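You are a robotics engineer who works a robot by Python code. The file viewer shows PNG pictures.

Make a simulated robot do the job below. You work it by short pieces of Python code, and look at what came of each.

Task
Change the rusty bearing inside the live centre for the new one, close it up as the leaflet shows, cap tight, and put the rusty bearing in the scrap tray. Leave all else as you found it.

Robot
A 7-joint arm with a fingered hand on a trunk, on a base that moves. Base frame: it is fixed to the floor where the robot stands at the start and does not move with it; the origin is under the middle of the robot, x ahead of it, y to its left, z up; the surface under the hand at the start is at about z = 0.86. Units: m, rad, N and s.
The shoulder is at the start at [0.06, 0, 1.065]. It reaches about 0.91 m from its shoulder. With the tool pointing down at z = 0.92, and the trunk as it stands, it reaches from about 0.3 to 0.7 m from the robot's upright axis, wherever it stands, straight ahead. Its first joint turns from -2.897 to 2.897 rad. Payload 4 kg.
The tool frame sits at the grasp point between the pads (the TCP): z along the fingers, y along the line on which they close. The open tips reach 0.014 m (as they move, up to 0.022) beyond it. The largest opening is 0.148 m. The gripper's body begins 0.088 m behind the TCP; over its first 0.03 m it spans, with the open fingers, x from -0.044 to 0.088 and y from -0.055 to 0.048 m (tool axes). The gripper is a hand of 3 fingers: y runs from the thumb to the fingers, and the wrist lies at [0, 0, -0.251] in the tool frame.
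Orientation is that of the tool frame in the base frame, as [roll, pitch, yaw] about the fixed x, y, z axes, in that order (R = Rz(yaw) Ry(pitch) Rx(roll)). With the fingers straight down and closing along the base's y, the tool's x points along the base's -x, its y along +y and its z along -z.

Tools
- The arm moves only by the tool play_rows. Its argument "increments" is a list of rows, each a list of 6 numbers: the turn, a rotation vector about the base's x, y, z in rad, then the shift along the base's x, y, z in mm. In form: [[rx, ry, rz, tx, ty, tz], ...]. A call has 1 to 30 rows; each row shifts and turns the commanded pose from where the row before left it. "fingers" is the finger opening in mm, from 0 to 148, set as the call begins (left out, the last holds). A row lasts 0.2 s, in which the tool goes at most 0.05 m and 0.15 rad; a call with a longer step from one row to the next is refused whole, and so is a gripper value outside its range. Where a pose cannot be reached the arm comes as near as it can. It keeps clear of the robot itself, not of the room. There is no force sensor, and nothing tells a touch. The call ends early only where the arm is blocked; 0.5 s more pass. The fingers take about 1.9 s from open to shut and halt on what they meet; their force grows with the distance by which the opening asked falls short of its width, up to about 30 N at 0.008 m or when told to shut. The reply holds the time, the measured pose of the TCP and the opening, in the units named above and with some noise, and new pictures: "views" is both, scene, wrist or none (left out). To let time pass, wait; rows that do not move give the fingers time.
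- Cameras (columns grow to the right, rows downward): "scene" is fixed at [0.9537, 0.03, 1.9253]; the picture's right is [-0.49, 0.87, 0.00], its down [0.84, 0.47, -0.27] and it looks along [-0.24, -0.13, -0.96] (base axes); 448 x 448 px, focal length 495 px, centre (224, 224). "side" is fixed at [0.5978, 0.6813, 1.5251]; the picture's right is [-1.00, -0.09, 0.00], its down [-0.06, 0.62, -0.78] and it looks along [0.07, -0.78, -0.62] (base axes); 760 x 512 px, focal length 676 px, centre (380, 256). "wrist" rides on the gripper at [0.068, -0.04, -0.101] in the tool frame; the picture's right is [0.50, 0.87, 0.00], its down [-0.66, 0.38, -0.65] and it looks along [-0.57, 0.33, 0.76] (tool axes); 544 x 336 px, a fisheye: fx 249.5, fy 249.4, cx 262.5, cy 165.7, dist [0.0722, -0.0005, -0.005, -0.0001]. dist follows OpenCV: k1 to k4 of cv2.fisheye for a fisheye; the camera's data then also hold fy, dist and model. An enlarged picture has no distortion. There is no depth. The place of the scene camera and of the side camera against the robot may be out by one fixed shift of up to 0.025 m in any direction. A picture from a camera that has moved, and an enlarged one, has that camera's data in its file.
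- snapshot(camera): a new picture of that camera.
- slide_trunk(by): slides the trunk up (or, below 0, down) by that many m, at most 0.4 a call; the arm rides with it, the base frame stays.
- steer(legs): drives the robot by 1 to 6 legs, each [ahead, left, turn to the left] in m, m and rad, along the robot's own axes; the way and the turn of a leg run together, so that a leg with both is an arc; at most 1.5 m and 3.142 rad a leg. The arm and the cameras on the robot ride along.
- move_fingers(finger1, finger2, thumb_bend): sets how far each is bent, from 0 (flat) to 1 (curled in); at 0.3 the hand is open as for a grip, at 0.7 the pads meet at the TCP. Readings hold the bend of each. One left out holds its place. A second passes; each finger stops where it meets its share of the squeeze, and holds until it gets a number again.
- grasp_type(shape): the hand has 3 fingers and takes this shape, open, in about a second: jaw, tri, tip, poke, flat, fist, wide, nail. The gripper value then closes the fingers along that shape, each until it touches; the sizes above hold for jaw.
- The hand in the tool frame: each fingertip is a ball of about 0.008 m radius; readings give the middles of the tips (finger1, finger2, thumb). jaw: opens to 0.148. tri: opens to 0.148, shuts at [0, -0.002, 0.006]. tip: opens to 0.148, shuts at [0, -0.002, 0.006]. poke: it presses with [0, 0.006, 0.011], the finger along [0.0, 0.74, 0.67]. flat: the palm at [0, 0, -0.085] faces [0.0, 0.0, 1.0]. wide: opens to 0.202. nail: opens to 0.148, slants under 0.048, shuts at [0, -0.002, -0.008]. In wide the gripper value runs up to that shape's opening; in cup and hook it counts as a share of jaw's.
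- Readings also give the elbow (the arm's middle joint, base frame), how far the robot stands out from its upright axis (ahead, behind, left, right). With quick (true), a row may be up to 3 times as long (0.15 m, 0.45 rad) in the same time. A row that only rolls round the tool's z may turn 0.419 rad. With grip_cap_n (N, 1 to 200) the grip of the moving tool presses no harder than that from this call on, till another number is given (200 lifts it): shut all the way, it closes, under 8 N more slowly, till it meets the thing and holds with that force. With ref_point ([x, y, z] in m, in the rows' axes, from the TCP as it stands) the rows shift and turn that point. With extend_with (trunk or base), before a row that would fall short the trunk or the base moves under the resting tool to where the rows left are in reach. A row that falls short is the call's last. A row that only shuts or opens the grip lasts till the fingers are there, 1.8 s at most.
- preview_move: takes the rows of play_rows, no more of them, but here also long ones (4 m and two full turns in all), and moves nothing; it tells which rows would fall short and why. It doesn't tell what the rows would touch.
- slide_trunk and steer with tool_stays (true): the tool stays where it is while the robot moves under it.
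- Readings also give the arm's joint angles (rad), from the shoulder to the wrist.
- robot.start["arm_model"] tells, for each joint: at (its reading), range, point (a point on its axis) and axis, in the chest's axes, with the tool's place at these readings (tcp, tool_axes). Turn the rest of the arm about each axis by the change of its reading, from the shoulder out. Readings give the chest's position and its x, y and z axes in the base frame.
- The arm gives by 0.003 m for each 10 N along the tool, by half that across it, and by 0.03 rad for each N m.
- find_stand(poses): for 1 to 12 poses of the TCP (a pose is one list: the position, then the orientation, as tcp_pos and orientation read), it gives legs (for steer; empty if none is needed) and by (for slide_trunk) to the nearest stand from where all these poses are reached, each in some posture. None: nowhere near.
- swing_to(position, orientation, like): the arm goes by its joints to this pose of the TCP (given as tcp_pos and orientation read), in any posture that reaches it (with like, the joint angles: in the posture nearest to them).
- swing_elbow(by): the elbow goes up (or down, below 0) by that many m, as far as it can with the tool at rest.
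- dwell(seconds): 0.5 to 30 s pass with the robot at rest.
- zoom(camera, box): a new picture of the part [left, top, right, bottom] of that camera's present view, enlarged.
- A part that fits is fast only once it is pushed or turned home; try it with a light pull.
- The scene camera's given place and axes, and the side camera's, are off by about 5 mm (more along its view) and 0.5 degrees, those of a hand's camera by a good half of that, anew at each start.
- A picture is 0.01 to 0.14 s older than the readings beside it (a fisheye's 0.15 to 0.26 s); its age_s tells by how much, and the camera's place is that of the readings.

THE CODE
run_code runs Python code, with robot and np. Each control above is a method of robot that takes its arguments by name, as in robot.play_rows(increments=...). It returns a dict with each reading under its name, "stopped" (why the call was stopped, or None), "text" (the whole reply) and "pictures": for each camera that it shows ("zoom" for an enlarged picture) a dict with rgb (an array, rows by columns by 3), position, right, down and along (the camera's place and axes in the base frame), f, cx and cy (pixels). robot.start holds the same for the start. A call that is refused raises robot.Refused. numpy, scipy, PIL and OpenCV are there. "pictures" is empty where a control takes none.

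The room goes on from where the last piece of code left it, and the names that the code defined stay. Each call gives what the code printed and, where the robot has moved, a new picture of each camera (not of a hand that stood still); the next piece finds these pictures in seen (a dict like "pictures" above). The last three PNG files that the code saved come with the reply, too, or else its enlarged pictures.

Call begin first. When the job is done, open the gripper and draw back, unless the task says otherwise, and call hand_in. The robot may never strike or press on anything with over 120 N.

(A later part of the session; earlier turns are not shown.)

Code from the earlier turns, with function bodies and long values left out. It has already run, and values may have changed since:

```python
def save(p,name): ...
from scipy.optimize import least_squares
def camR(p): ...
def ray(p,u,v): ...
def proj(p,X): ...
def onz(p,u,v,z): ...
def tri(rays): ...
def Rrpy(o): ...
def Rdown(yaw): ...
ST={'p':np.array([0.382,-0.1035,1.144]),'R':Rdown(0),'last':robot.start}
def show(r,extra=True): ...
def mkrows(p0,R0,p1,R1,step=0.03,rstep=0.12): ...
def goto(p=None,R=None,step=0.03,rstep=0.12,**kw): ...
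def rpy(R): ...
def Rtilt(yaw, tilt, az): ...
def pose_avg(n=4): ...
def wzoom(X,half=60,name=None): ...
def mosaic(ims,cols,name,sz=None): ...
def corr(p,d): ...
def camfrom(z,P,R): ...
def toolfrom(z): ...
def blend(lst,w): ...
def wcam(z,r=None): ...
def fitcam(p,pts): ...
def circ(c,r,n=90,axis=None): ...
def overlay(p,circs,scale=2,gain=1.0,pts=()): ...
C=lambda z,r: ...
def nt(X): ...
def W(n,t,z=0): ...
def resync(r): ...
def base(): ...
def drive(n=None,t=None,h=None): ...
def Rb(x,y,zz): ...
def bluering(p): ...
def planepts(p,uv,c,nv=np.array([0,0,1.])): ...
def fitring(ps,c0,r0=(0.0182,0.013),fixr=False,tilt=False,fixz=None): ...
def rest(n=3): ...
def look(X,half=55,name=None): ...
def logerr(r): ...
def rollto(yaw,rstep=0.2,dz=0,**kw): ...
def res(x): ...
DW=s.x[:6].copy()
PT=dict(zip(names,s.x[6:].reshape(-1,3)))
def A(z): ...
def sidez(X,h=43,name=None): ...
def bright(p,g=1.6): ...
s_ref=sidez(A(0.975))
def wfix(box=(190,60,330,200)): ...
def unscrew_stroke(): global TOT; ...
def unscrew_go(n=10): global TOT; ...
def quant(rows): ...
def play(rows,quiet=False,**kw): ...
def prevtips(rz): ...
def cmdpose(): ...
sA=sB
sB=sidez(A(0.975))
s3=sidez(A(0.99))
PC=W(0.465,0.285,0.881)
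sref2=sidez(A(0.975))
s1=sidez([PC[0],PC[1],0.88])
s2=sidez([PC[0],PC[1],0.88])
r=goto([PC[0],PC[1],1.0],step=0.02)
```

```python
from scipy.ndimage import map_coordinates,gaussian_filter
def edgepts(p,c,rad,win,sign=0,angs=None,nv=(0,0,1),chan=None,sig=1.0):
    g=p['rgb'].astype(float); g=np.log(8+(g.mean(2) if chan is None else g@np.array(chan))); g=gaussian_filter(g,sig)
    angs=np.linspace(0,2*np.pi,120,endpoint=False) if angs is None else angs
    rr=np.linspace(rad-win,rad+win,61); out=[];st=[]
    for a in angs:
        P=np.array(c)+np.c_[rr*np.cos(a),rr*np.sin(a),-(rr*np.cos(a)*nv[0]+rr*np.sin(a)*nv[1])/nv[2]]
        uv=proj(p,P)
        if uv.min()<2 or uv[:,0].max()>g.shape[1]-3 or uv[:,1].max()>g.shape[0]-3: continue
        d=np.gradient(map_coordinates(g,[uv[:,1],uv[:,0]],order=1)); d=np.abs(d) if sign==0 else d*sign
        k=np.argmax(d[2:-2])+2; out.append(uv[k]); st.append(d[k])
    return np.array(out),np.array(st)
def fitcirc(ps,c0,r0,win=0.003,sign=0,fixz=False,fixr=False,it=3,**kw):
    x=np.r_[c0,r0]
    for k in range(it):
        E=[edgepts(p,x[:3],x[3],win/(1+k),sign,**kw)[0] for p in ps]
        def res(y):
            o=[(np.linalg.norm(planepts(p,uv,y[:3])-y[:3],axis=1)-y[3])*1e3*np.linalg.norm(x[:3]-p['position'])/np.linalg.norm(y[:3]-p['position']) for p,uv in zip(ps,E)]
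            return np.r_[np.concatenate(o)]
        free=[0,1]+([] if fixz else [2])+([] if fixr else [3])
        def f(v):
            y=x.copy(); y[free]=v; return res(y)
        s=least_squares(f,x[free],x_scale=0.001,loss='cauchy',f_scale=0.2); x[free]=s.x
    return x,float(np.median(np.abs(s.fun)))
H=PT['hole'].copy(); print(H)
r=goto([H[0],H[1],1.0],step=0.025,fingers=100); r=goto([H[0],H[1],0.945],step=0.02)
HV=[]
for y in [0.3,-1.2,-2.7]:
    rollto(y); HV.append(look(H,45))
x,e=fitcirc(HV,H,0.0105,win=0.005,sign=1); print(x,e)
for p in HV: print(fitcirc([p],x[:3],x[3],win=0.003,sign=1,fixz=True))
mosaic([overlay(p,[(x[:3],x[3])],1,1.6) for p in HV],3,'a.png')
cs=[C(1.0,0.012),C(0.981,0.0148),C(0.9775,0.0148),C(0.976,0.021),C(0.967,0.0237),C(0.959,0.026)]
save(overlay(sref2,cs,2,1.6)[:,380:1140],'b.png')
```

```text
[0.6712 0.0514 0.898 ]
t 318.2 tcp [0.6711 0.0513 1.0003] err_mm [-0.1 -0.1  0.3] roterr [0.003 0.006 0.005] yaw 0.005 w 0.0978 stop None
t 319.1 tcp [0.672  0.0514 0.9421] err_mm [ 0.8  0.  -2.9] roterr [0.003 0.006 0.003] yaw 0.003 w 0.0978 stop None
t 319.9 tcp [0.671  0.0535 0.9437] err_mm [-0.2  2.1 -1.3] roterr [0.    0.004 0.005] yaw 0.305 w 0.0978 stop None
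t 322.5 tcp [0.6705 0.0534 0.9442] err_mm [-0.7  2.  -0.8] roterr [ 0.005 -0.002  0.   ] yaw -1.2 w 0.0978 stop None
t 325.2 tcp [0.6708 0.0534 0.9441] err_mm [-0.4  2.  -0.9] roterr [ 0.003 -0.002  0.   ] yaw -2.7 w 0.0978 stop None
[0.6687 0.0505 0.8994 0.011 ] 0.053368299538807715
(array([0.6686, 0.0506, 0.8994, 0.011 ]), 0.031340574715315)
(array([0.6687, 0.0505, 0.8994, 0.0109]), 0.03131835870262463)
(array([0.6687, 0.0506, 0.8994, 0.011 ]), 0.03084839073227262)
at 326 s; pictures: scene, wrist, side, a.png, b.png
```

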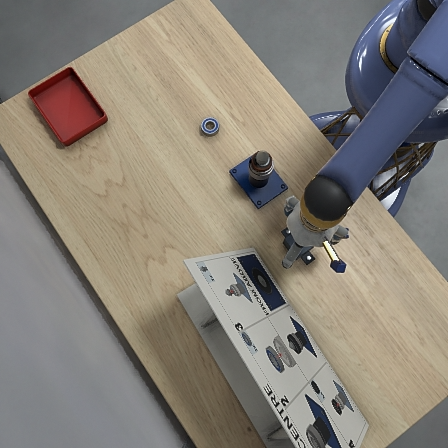

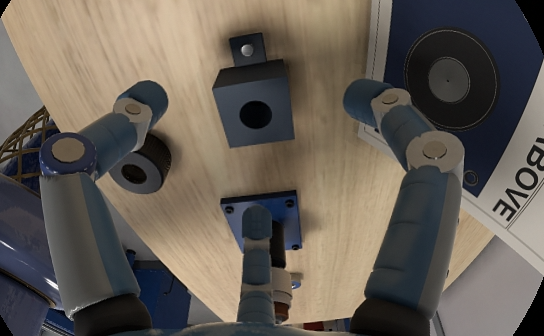

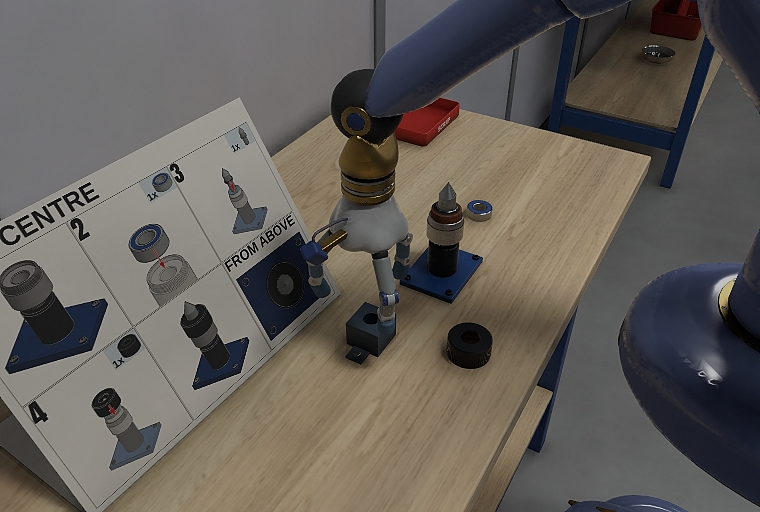

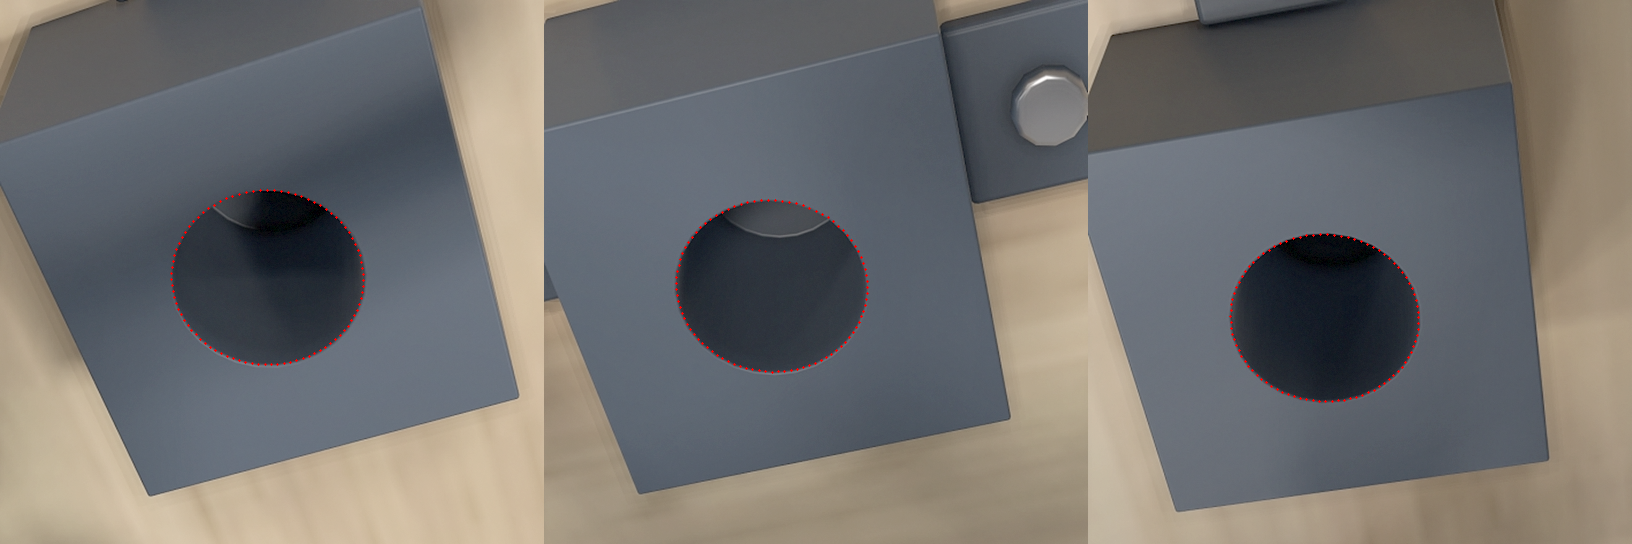

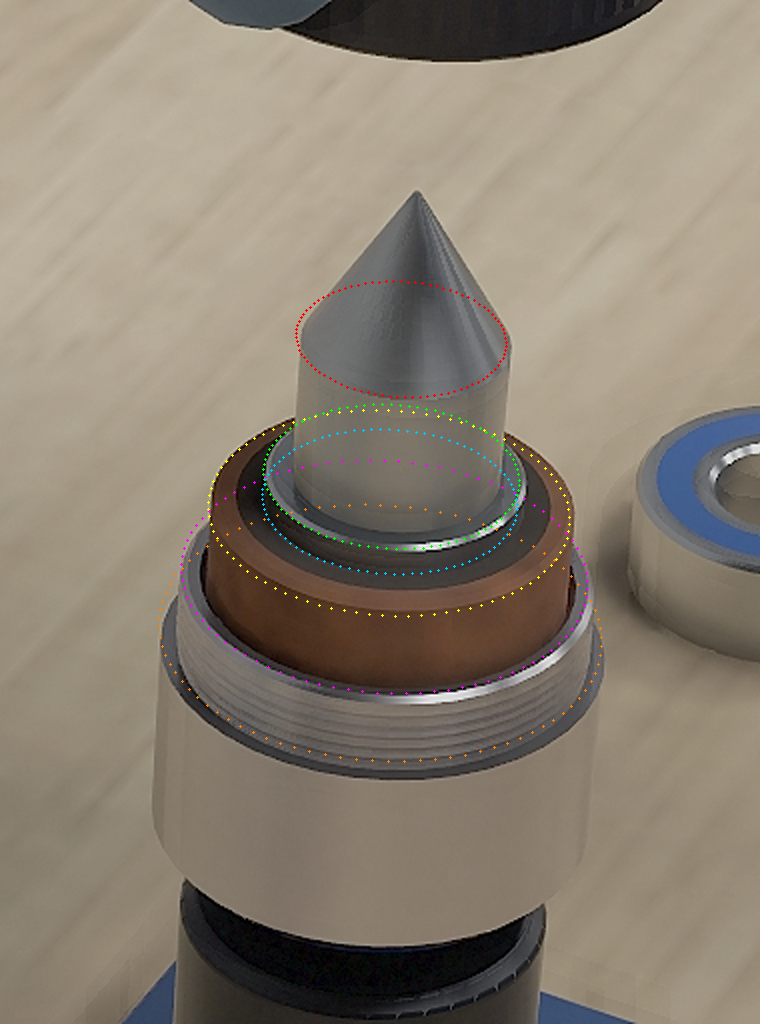

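```python
def look(X,half=55,name=None):
    r=rest(); z=wzoom(X,half,name); c=wcam(z,r)
    c['dbg']=np.round(np.r_[toolfrom(z)[0]-ST['p'],np.array(r['tcp_pos'])-ST['p']]*1e3,1); c['Tp']=ST['p'].copy(); c['TR']=ST['R'].copy(); c['cmd']=corr(camfrom(z,ST['p'],ST['R']),DW)
    return c
HV=[]
for y,d in [(-2.7,[0,0,0]),(-1.2,[0.01,0,0.005]),(0.3,[0,0.01,-0.005]),(-0.6,[-0.01,-0.01,0])]:
    rollto(y,quiet=True); goto(np.array([0.6687,0.0505,0.945])+d,quiet=True); p=look(H,45); HV.append(p)
    print(p['dbg'],fitcirc([p],x[:3],x[3],win=0.003,sign=1,fixz=True)[0],fitcirc([p['cmd']],x[:3],x[3],win=0.003,sign=1,fixz=True)[0])
print(fitcirc(HV,x[:3],x[3],sign=1))
```

```text
[-0.2  0.9 -1.3 -0.2 -0.5 -0.8] [0.6689 0.0508 0.8994 0.011 ] [0.6688 0.0504 0.8994 0.011 ]
[ 1.6  2.1 -1.1 -0.6  0.4  0.1] [0.6685 0.0506 0.8994 0.0109] [0.6682 0.0498 0.8994 0.0109]
[-1.3  0.4 -1.1 -0.5 -1.8 -0.9] [0.6687 0.0498 0.8994 0.0109] [0.6694 0.0503 0.8994 0.011 ]
[-0.7 -0.6 -1.8 -0.7  0.8 -2.1] [0.6685 0.05   0.8994 0.0109] [0.6694 0.0499 0.8994 0.011 ]
(array([0.6689, 0.0502, 0.8985, 0.011 ]), 0.13041312244821554)
at 337 s; pictures: scene, wrist, side, 471_zoom.png, 476_zoom.png, 481_zoom.png
```

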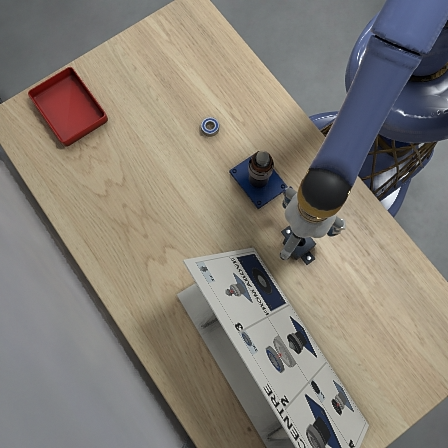

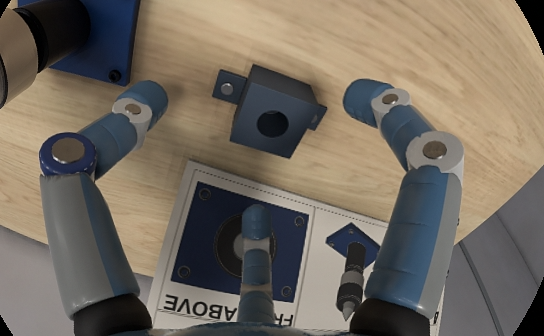

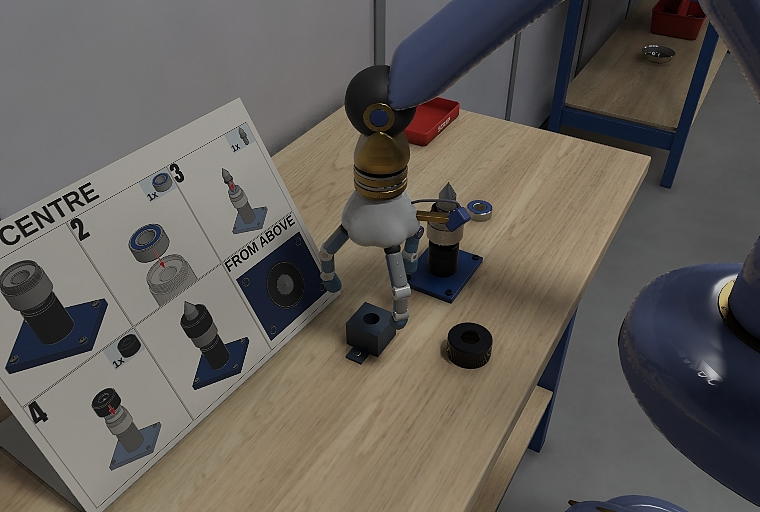

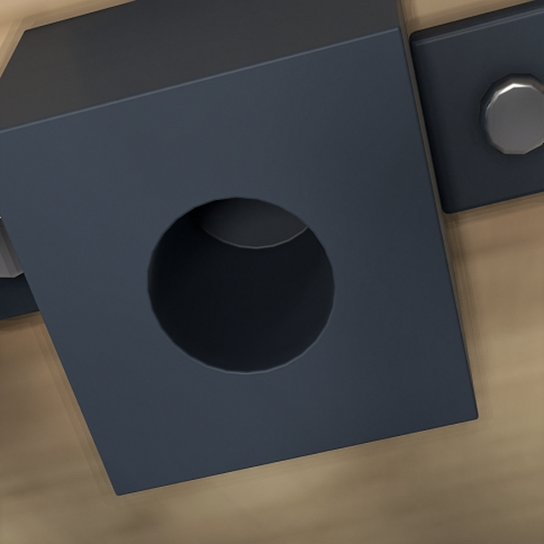

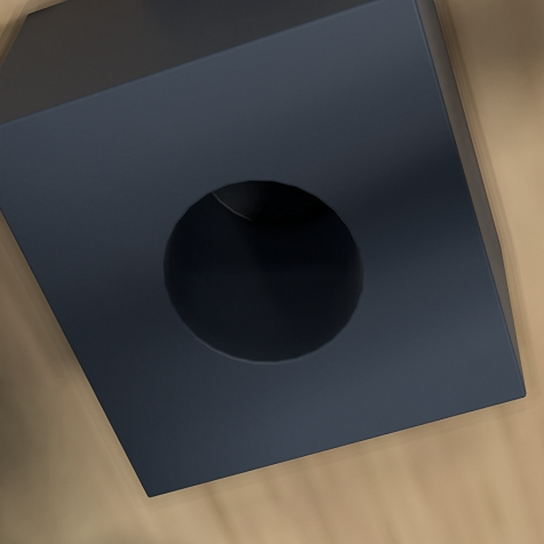

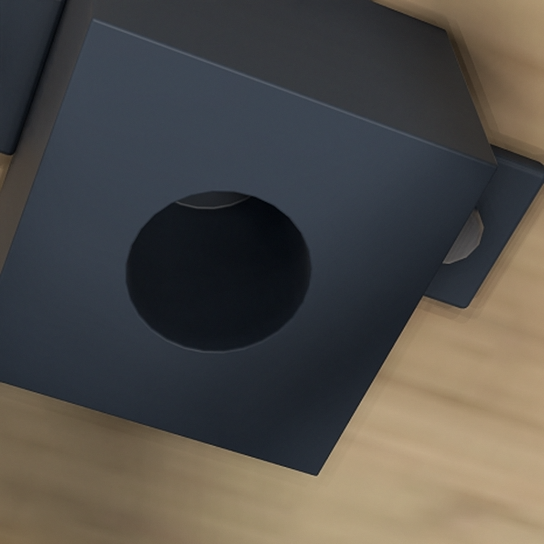

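```python
H=np.array([0.6688,0.0503,0.899]); ST['p'][2]-=0.0005
YW=-0.524
r=goto([ST['p'][0],ST['p'][1],1.06],quiet=True); rollto(YW,quiet=True)
r=goto(A(1.06),fingers=48,step=0.025)
r=goto(A(1.03),step=0.01); p1=look(A(0.99),50); print(p1['dbg'])
r=goto(A(0.998),step=0.006); p2=look(A(0.99),50); print(p2['dbg'])
cs=[C(1.0,0.012),C(0.981,0.015),C(0.976,0.021)]
mosaic([overlay(p,cs,1,1.4) for p in (p1,p2)],2,'a.png'); sidez(A(0.99),name='b.png')
```

```text
t 340.8 tcp [ 0.5784 -0.0954  1.06  ] err_mm [-1.   0.2  0. ] roterr [ 0.004 -0.002  0.002] yaw -0.522 w 0.0474 stop None
t 341.7 tcp [ 0.5786 -0.096   1.0297] err_mm [-0.8 -0.4 -0.3] roterr [0.003 0.    0.002] yaw -0.522 w 0.0479 stop None
[-0.2  0.6 -0.7 -1.  -0.2  0. ]
t 343.9 tcp [ 0.5784 -0.0952  0.9987] err_mm [-1.   0.4  0.7] roterr [ 0.002 -0.001  0.002] yaw -0.522 w 0.0479 stop None
[-1.1  1.7 -0.  -0.8  0.4  0.8]
at 345 s; pictures: scene, wrist, side, a.png, b.png
```

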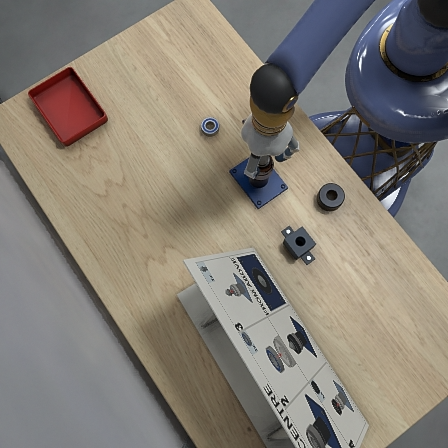

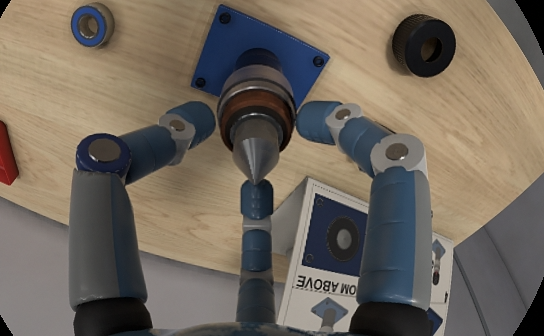

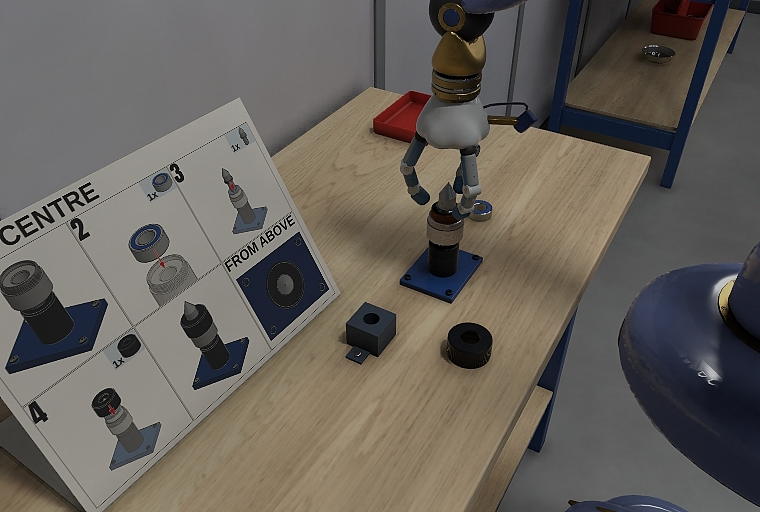

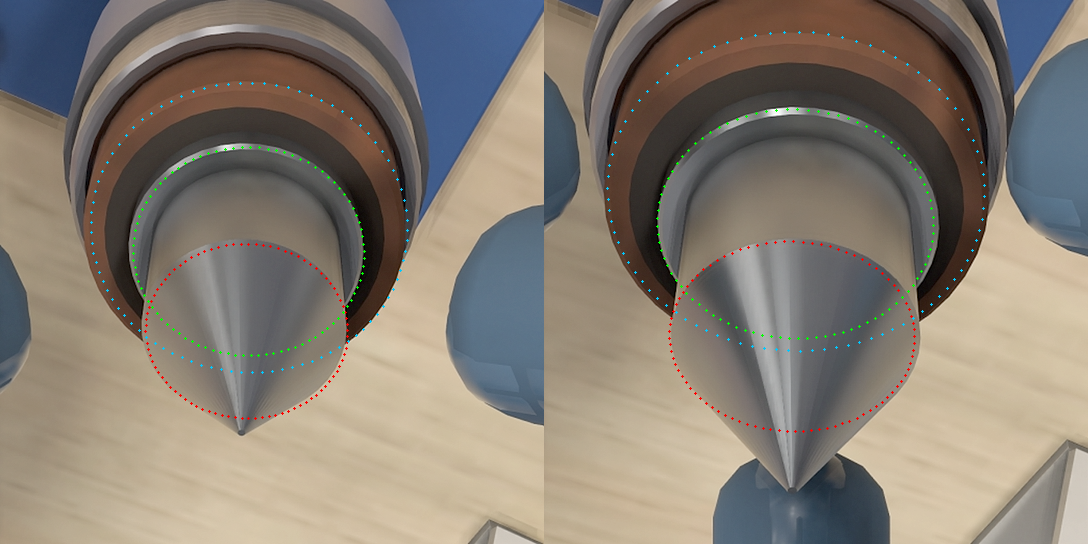

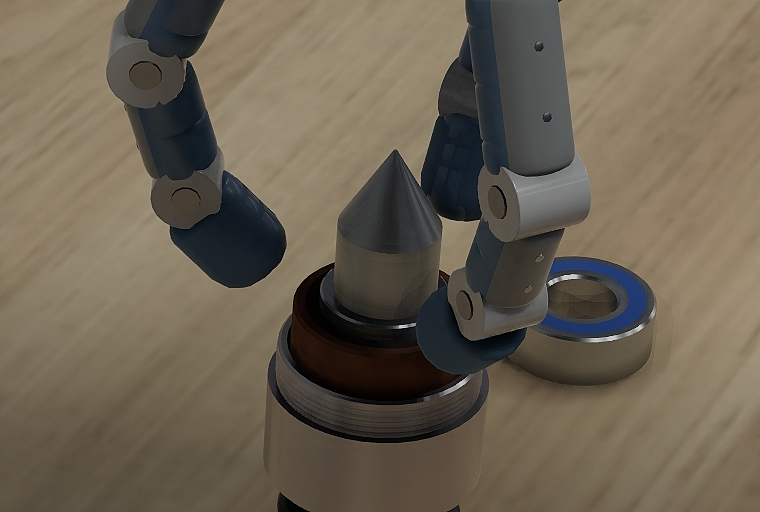

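```python
r=play([[0]*6]*2,fingers=0,grip_cap_n=22); print(r['fingertips'])
BOX=(200,80,320,200)
g0=wfix(BOX); s0=sidez(A(0.99))
r=goto(A(1.004),step=0.001); g1=wfix(BOX); s1=sidez(A(0.99)); show(ST['last'],False)
r=goto(A(1.014),step=0.002); g2=wfix(BOX); s2=sidez(A(0.99)); show(ST['last'],False)
mosaic([bright(s,1.3) for s in (g0,g1,g2)],3,'a.png'); mosaic([bright(s)[:,190:570] for s in [s0,s1,s2]],3,'b.png')
```

```text
t 346.6 tcp [ 0.5792 -0.0956  0.9974] err_mm [-0.2  0.  -0.6] roterr [ 0.004 -0.002  0.002] yaw -0.522 w 0.0195 stop None
[[0.0157, 0.0092, 0.0055], [-0.0142, 0.0087, 0.0058], [0.0005, -0.0174, 0.0058]]
t 349.0 tcp [ 0.579  -0.096   1.0044] err_mm [-0.4 -0.4  0.4] roterr [ 0.004 -0.002  0.002] yaw -0.522 w 0.0198 stop None
t 349.7 tcp [ 0.579  -0.0958  1.0043] err_mm [-0.4 -0.2  0.3] roterr [ 0.004 -0.002  0.002] yaw -0.522 w 0.02 stop None
t 351.0 tcp [ 0.5805 -0.0959  1.0141] err_mm [ 1.1 -0.3  0.1] roterr [ 0.002 -0.001  0.002] yaw -0.522 w 0.02 stop None
t 351.7 tcp [ 0.5805 -0.0959  1.0141] err_mm [ 1.1 -0.3  0.1] roterr [ 0.002 -0.001  0.002] yaw -0.522 w 0.02 stop None
at 352 s; pictures: scene, wrist, side, a.png, b.png
```

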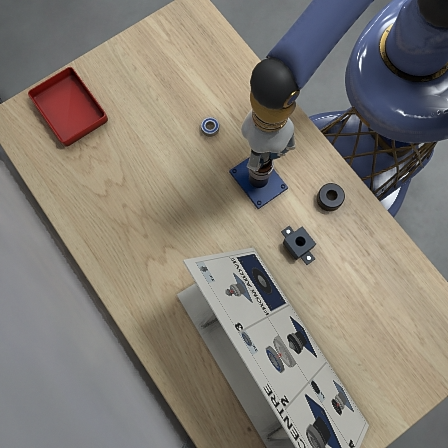

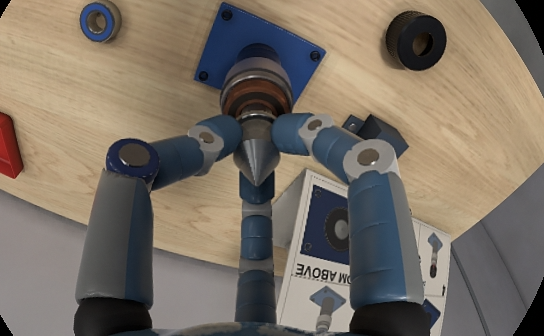

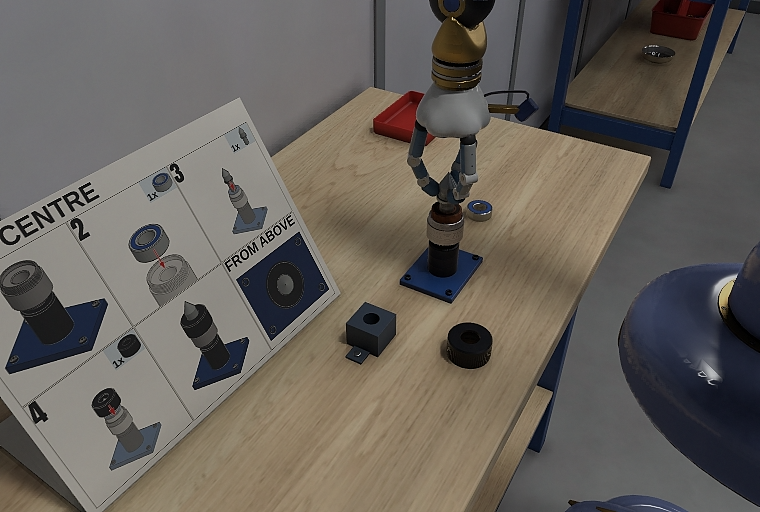

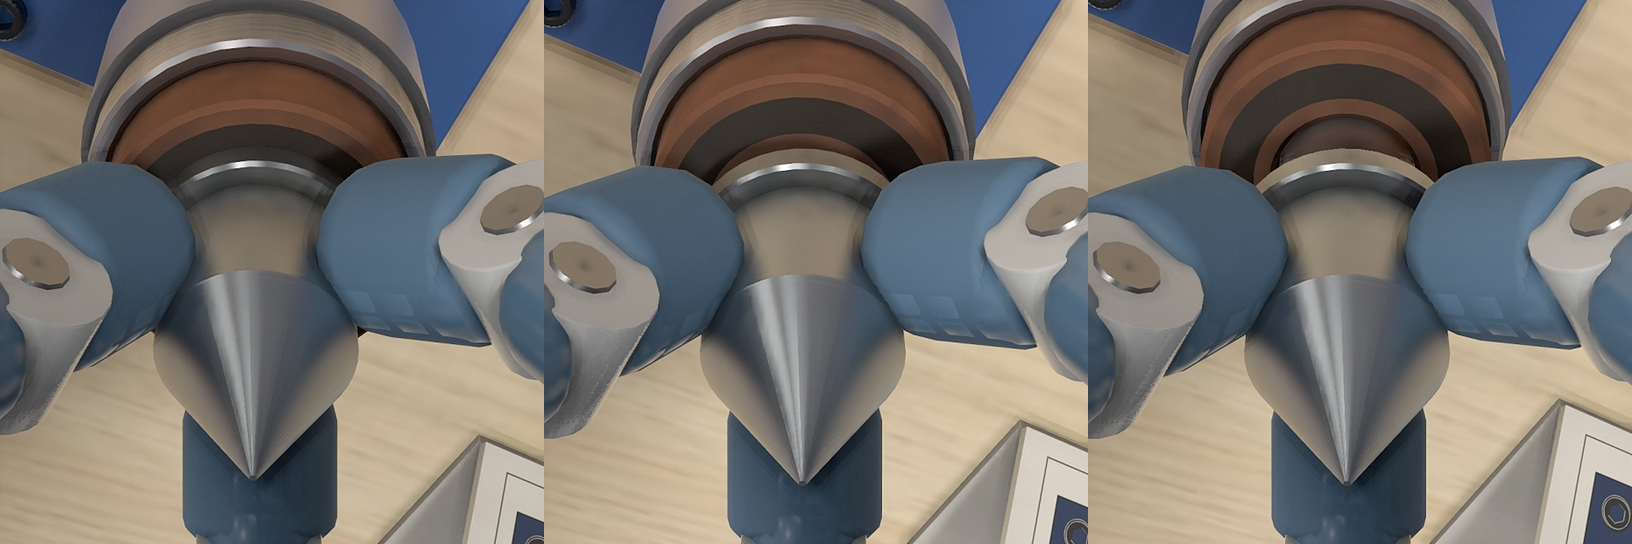

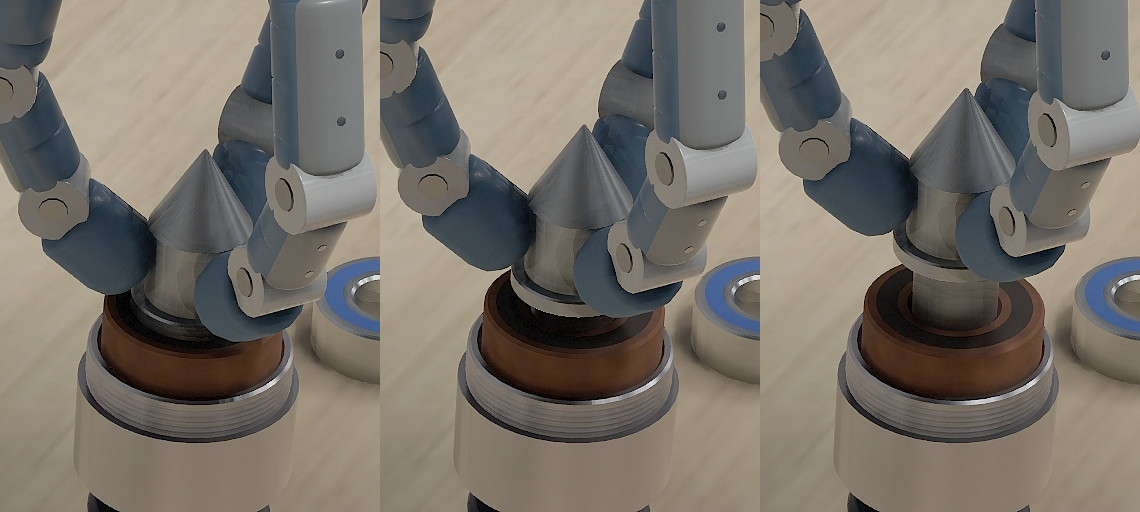

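```python
r=goto(A(1.034),step=0.002); g1=wfix(BOX); s1=sidez(A(1.0))
r=goto(A(1.06),step=0.003); g2=wfix(BOX); s2=sidez(A(1.015))
dz=0.062
cs=[C(1.0+dz,0.012),C(0.981+dz,0.015),C(0.977+dz-0.035,0.0098),C(0.976,0.021)]
mosaic([bright(s,1.3) for s in (g0,g1,g2)],3,'a.png'); save(overlay(s2,cs,2,1.6)[:,380:1140],'b.png')
```

```text
t 354.0 tcp [ 0.58   -0.0953  1.0331] err_mm [ 0.6  0.3 -0.9] roterr [ 0.002 -0.001  0.002] yaw -0.522 w 0.02 stop None
t 356.8 tcp [ 0.5798 -0.0955  1.0602] err_mm [0.4 0.1 0.2] roterr [ 0.004 -0.002  0.002] yaw -0.522 w 0.02 stop None
at 358 s; pictures: scene, wrist, side, a.png, b.png
```

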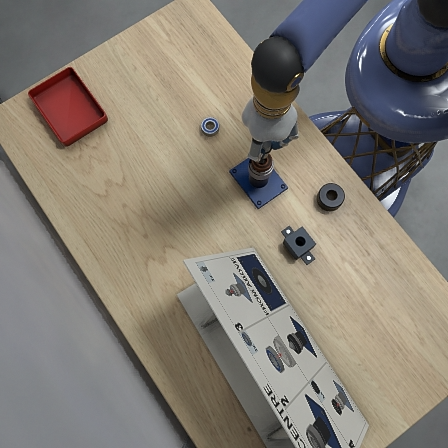

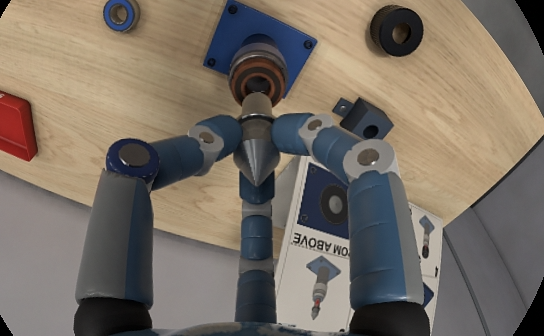

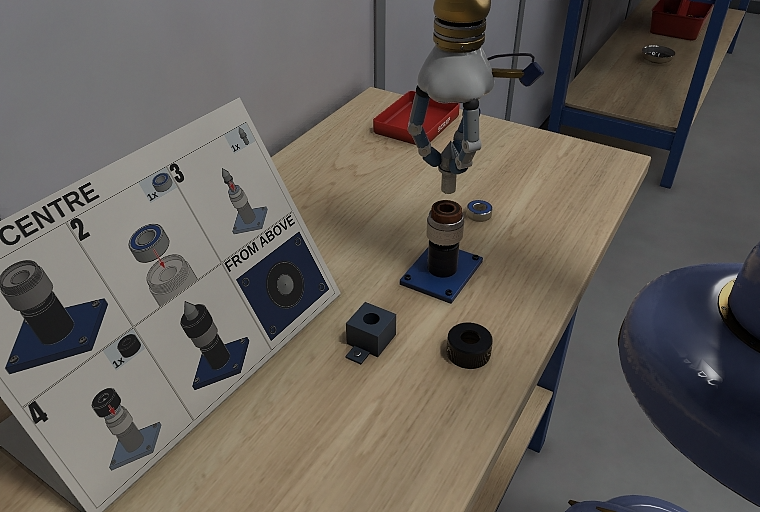

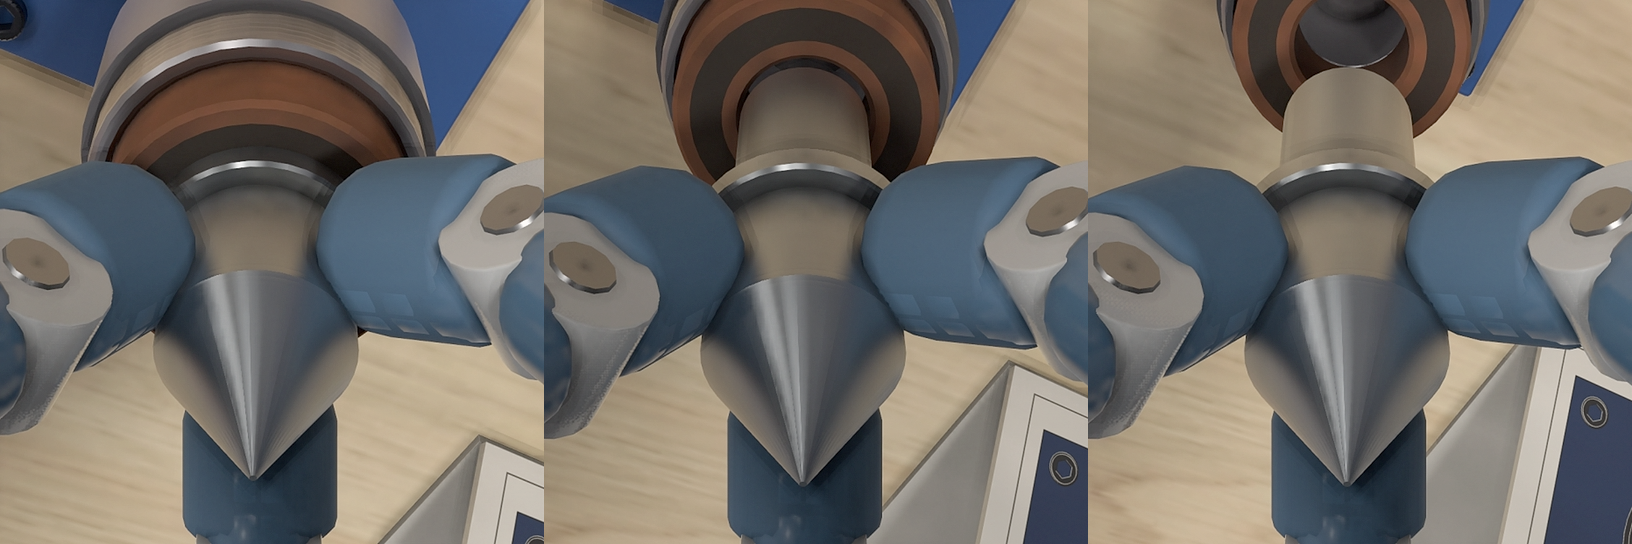

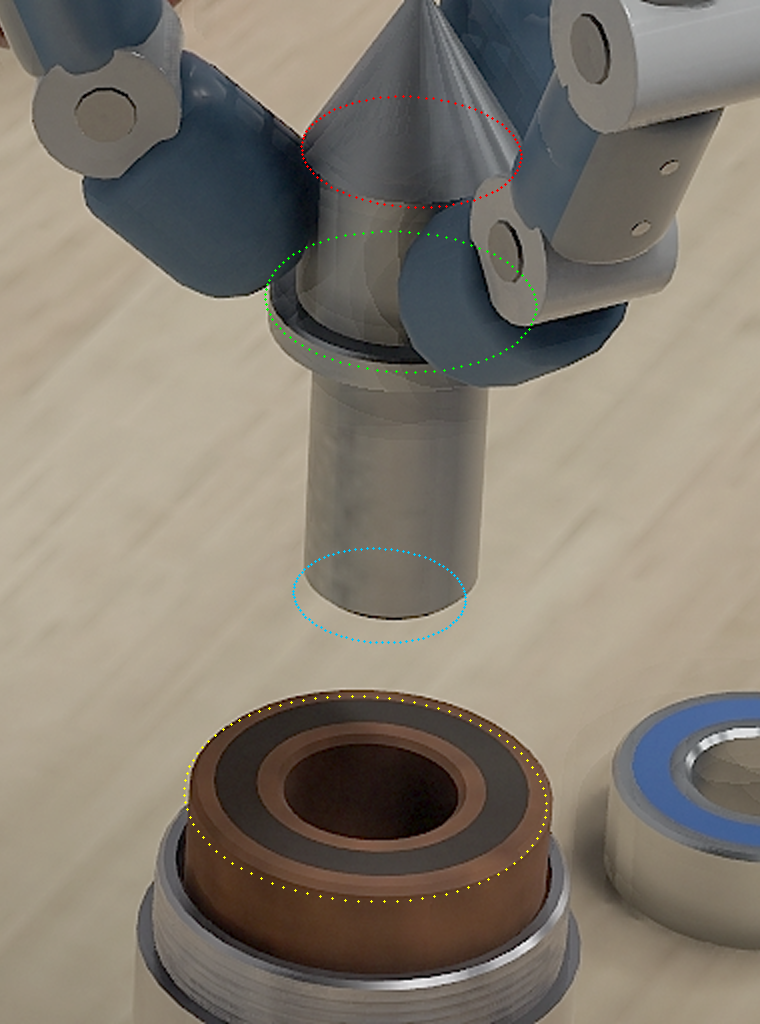

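```python
def HH(z,d=(0,0)): return np.array([H[0]+d[0],H[1]+d[1],z])
r=goto(A(1.075),step=0.01,quiet=True)
r=goto(HH(1.075),step=0.02,quiet=True); r=goto(HH(0.975),step=0.015,quiet=True); r=goto(HH(0.957),step=0.005)
pw=look(HH(0.905),30); print(pw['dbg']); ps=sidez(HH(0.915),h=43)
cs=[(HH(0.899),0.011),(HH(0.904),0.0098),(HH(0.93),0.0098)]
save(overlay(pw,cs,2,1.4),'a.png'); save(overlay(ps,cs,3,1.6)[300:1250,800:1500],'b.png')
```

```text
t 363.6 tcp [0.6688 0.0507 0.957 ] err_mm [-0.   0.4  0. ] roterr [ 0.002 -0.001  0.002] yaw -0.522 w 0.02 stop None
[-0.4  1.6 -0.6 -0.1  0.4  0.1]
at 364 s; pictures: scene, wrist, side, a.png, b.png
```

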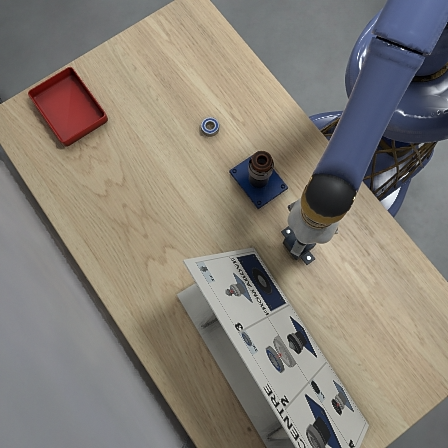

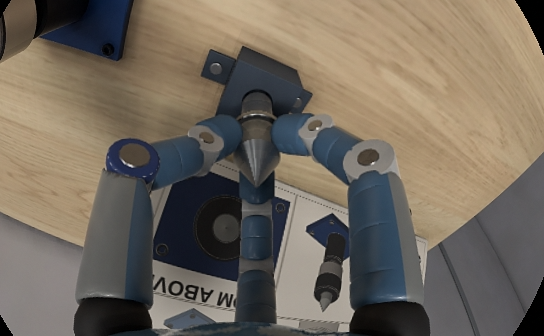

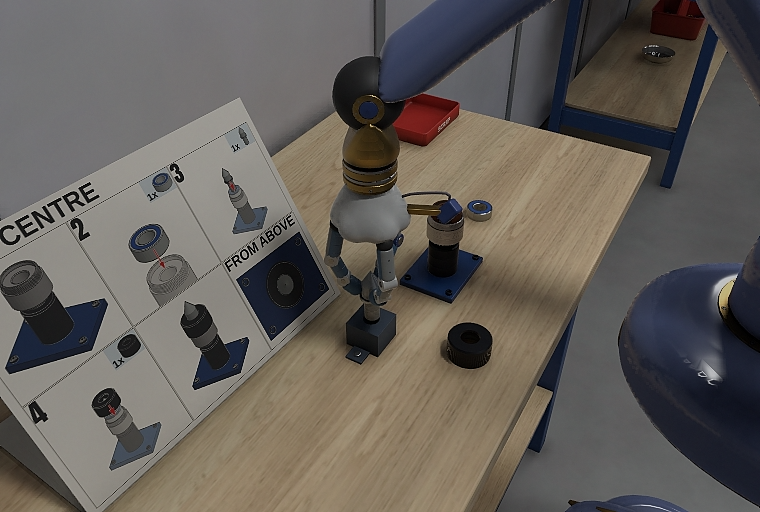

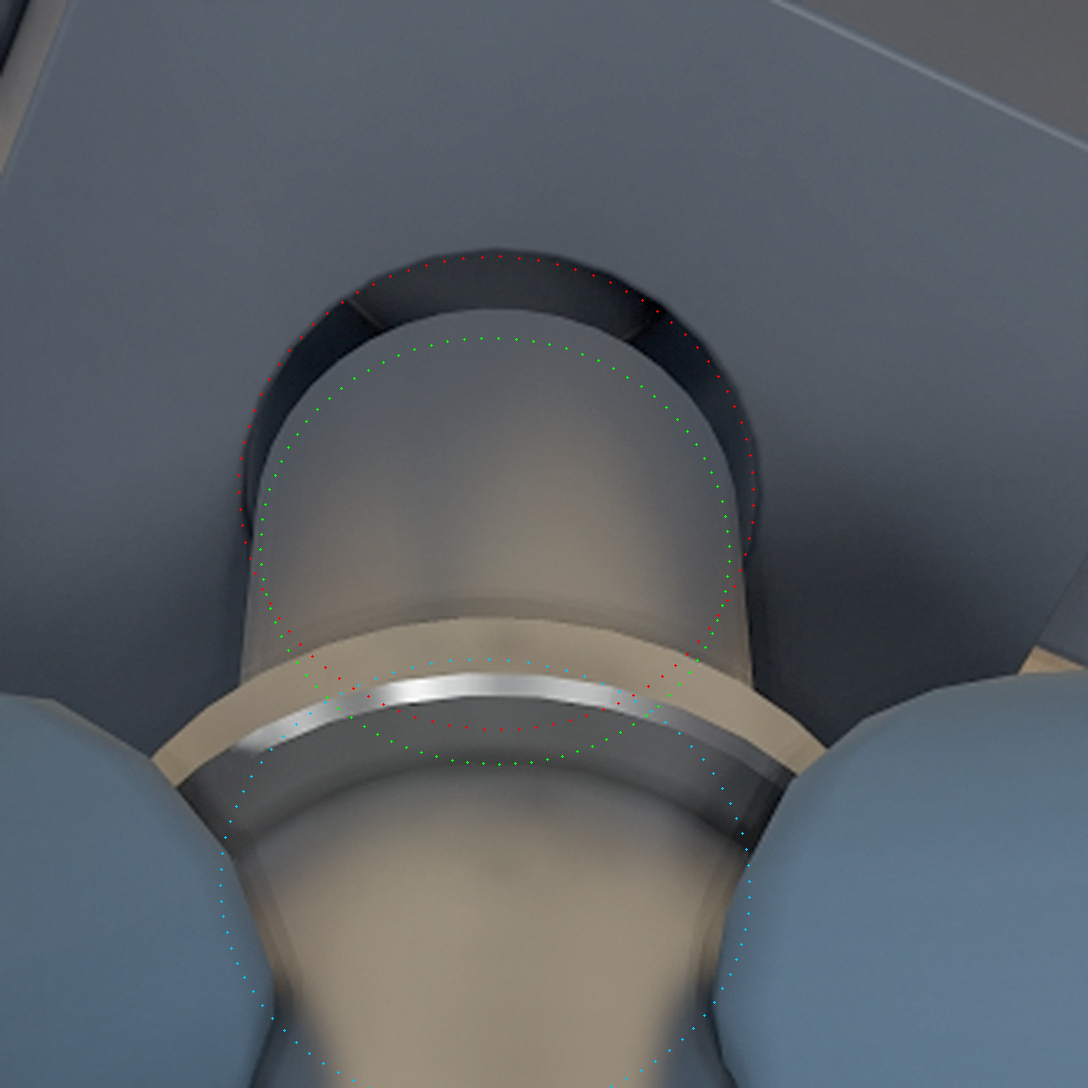

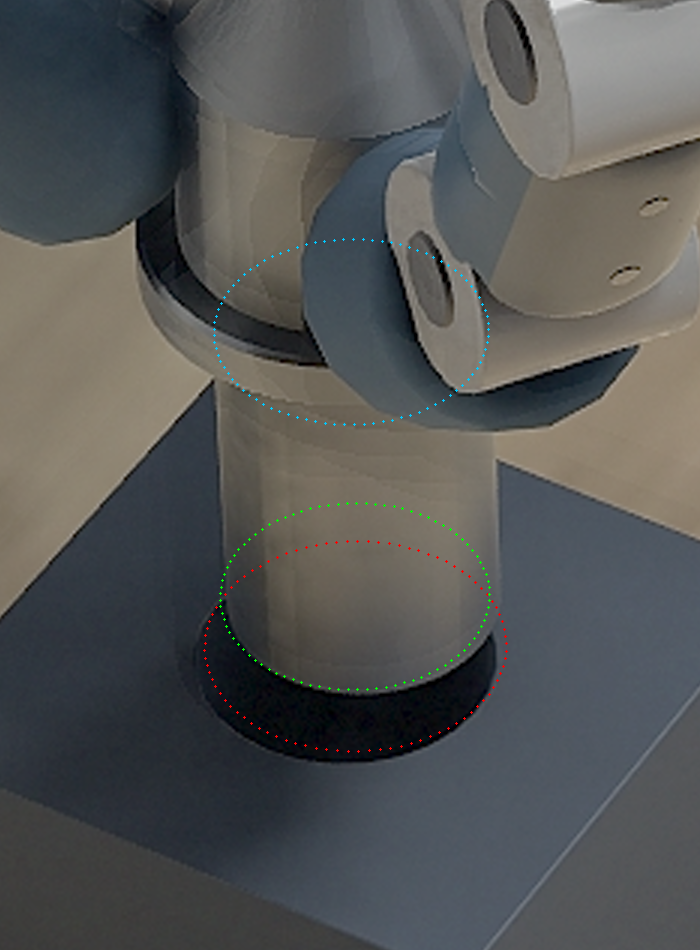

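```python
d=(0.001,0.00015)
r=goto(HH(0.955,d),step=0.001); rest(); s0=sidez(HH(0.915))
r=goto(HH(0.947,d),step=0.001); g1=wfix(BOX); show(ST['last'],False); s1=sidez(HH(0.915))
if abs(ST['last']['tcp_pos'][2]-0.947)<0.002:
    r=goto(HH(0.924,(0.0006,0.0001)),step=0.002); g2=wfix(BOX); show(ST['last'],False); s2=sidez(HH(0.915))
mosaic([bright(s,1.3) for s in (g1,g2)],2,'a.png'); mosaic([bright(s)[:,190:570] for s in [s0,s1,s2]],3,'b.png')
```

```text
t 365.4 tcp [0.6691 0.0508 0.9542] err_mm [-0.7  0.3 -0.8] roterr [ 0.002 -0.001  0.002] yaw -0.522 w 0.02 stop None
t 368.8 tcp [0.6691 0.0507 0.9472] err_mm [-0.7  0.3  0.2] roterr [ 0.002 -0.001  0.002] yaw -0.522 w 0.0198 stop None
t 369.9 tcp [0.6692 0.0507 0.9473] err_mm [-0.6  0.3  0.3] roterr [ 0.002 -0.001  0.002] yaw -0.522 w 0.02 stop None
t 372.8 tcp [0.6703 0.0511 0.9255] err_mm [0.9 0.7 1.5] roterr [ 0.002 -0.001  0.002] yaw -0.522 w 0.0202 stop None
t 373.9 tcp [0.6703 0.0511 0.9256] err_mm [0.9 0.7 1.6] roterr [ 0.002 -0.001  0.002] yaw -0.522 w 0.0202 stop None
at 374 s; pictures: scene, wrist, side, a.png, b.png
```

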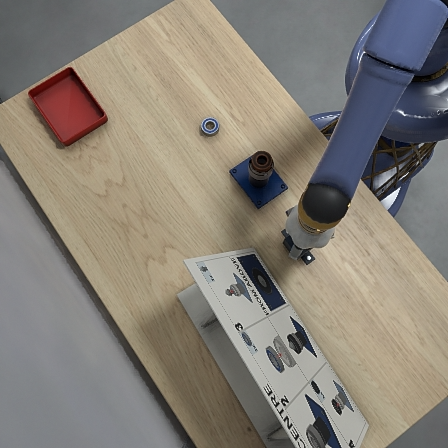

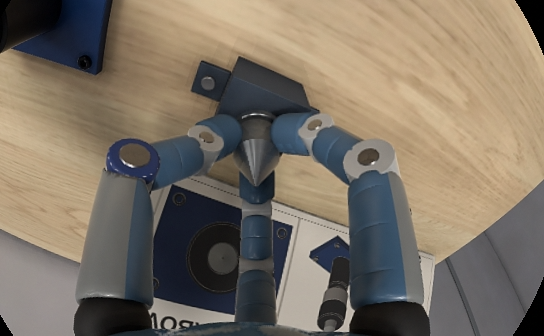

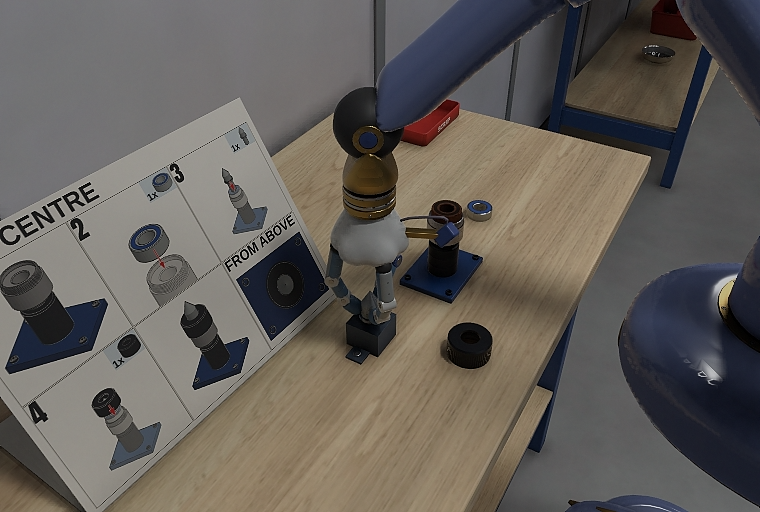

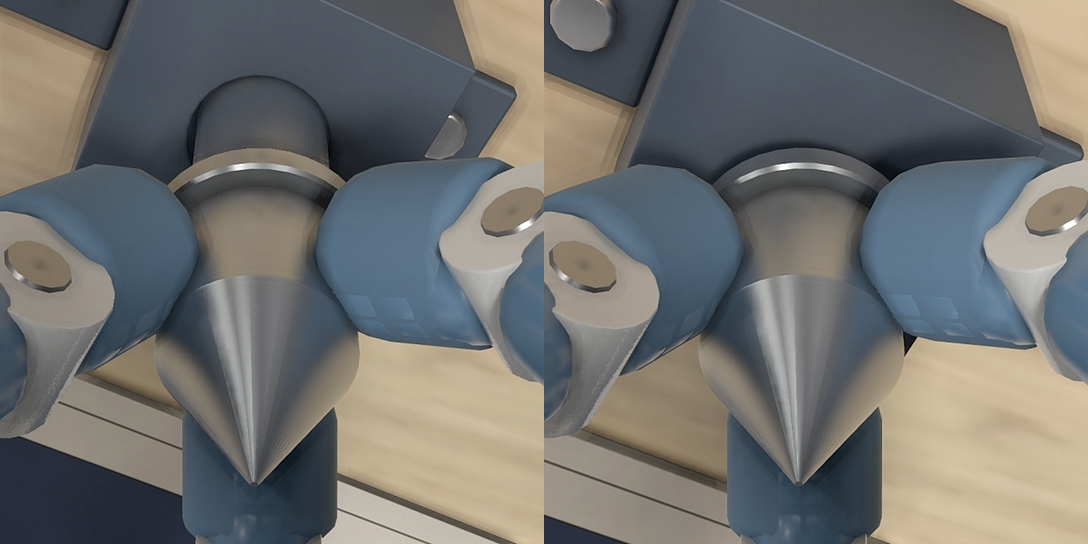

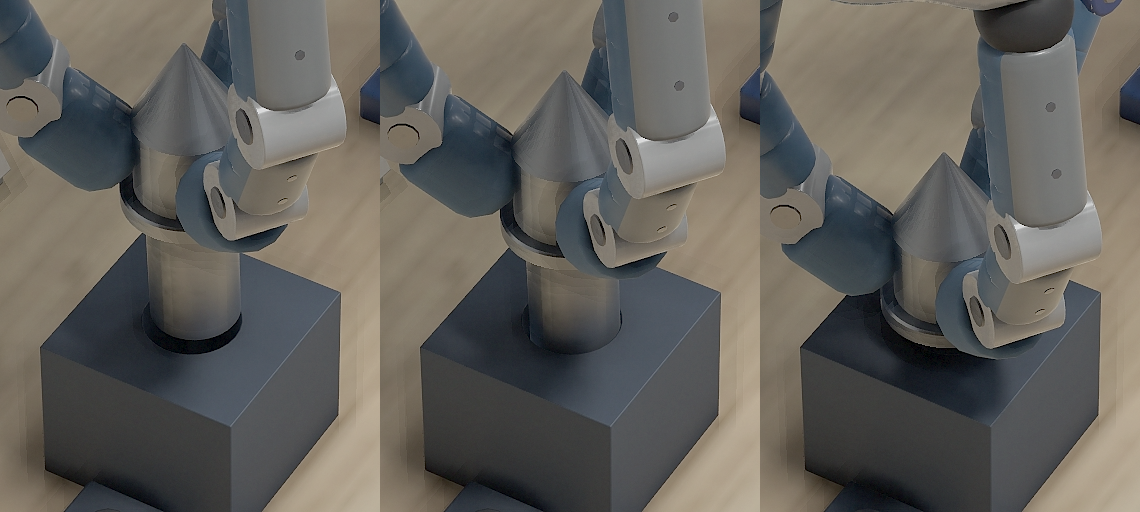

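```python
r=goto(HH(0.9192,(0.0004,0.0001)),step=0.001); r=rest(); show(r,False); s0=sidez(HH(0.915))
r=play([[0]*6]*2,fingers=48)
r=goto(HH(0.97),step=0.008); rest(); s1=sidez(HH(0.915))
mosaic([bright(s)[:,190:570] for s in [s0,s1]],2,'b.png')
r=goto(HH(1.04),step=0.02,quiet=True); r=goto(A(1.04),step=0.025,fingers=64); r=goto(A(1.015),step=0.01)
OV=[]
for y in [YW,YW-2.094,YW+1.05]:
    rollto(y,quiet=True); OV.append(look(A(0.975),45)); print(OV[-1]['dbg'])
rollto(YW,quiet=True)
xo,e=fitcirc(OV,A(0.977),0.0184,win=0.0015,sign=1,chan=[1,0,0]); print(xo,e)
mosaic([overlay(p,[(xo[:3],xo[3])],1,1.3) for p in OV],3,'a.png')
```

```text
t 375.4 tcp [0.6694 0.0506 0.9199] err_mm [0.2 0.2 0.7] roterr [ 0.002 -0.001  0.002] yaw -0.522 w 0.0202 stop None
t 376.5 tcp [0.6695 0.0506 0.9199] err_mm [0.3 0.2 0.7] roterr [ 0.002 -0.001  0.002] yaw -0.522 w 0.0202 stop None
t 378.0 tcp [0.6692 0.0502 0.92  ] err_mm [-0.  -0.2  0.8] roterr [ 0.002 -0.001  0.002] yaw -0.522 w 0.0487 stop None
t 379.8 tcp [0.669  0.0506 0.9702] err_mm [0.2 0.3 0.2] roterr [ 0.004 -0.002  0.002] yaw -0.522 w 0.0487 stop None
t 383.5 tcp [ 0.5803 -0.0952  1.0425] err_mm [0.9 0.4 2.5] roterr [ 0.004 -0.002  0.001] yaw -0.523 w 0.0643 stop None
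t 384.3 tcp [ 0.5787 -0.0932  1.0148] err_mm [-0.7  2.4 -0.2] roterr [0.002 0.    0.001] yaw -0.523 w 0.0643 stop None
[ 1.3 -0.1  0.1 -0.7  2.6  0.2]
[-0.9 -1.2 -1.2 -0.  -0.3 -0.5]
[-0.   0.7 -0.4  0.1  0.  -0.3]
[ 0.5789 -0.0958  0.9779  0.0184] 0.2289409787306782
at 395 s; pictures: scene, wrist, side, b.png, a.png
```

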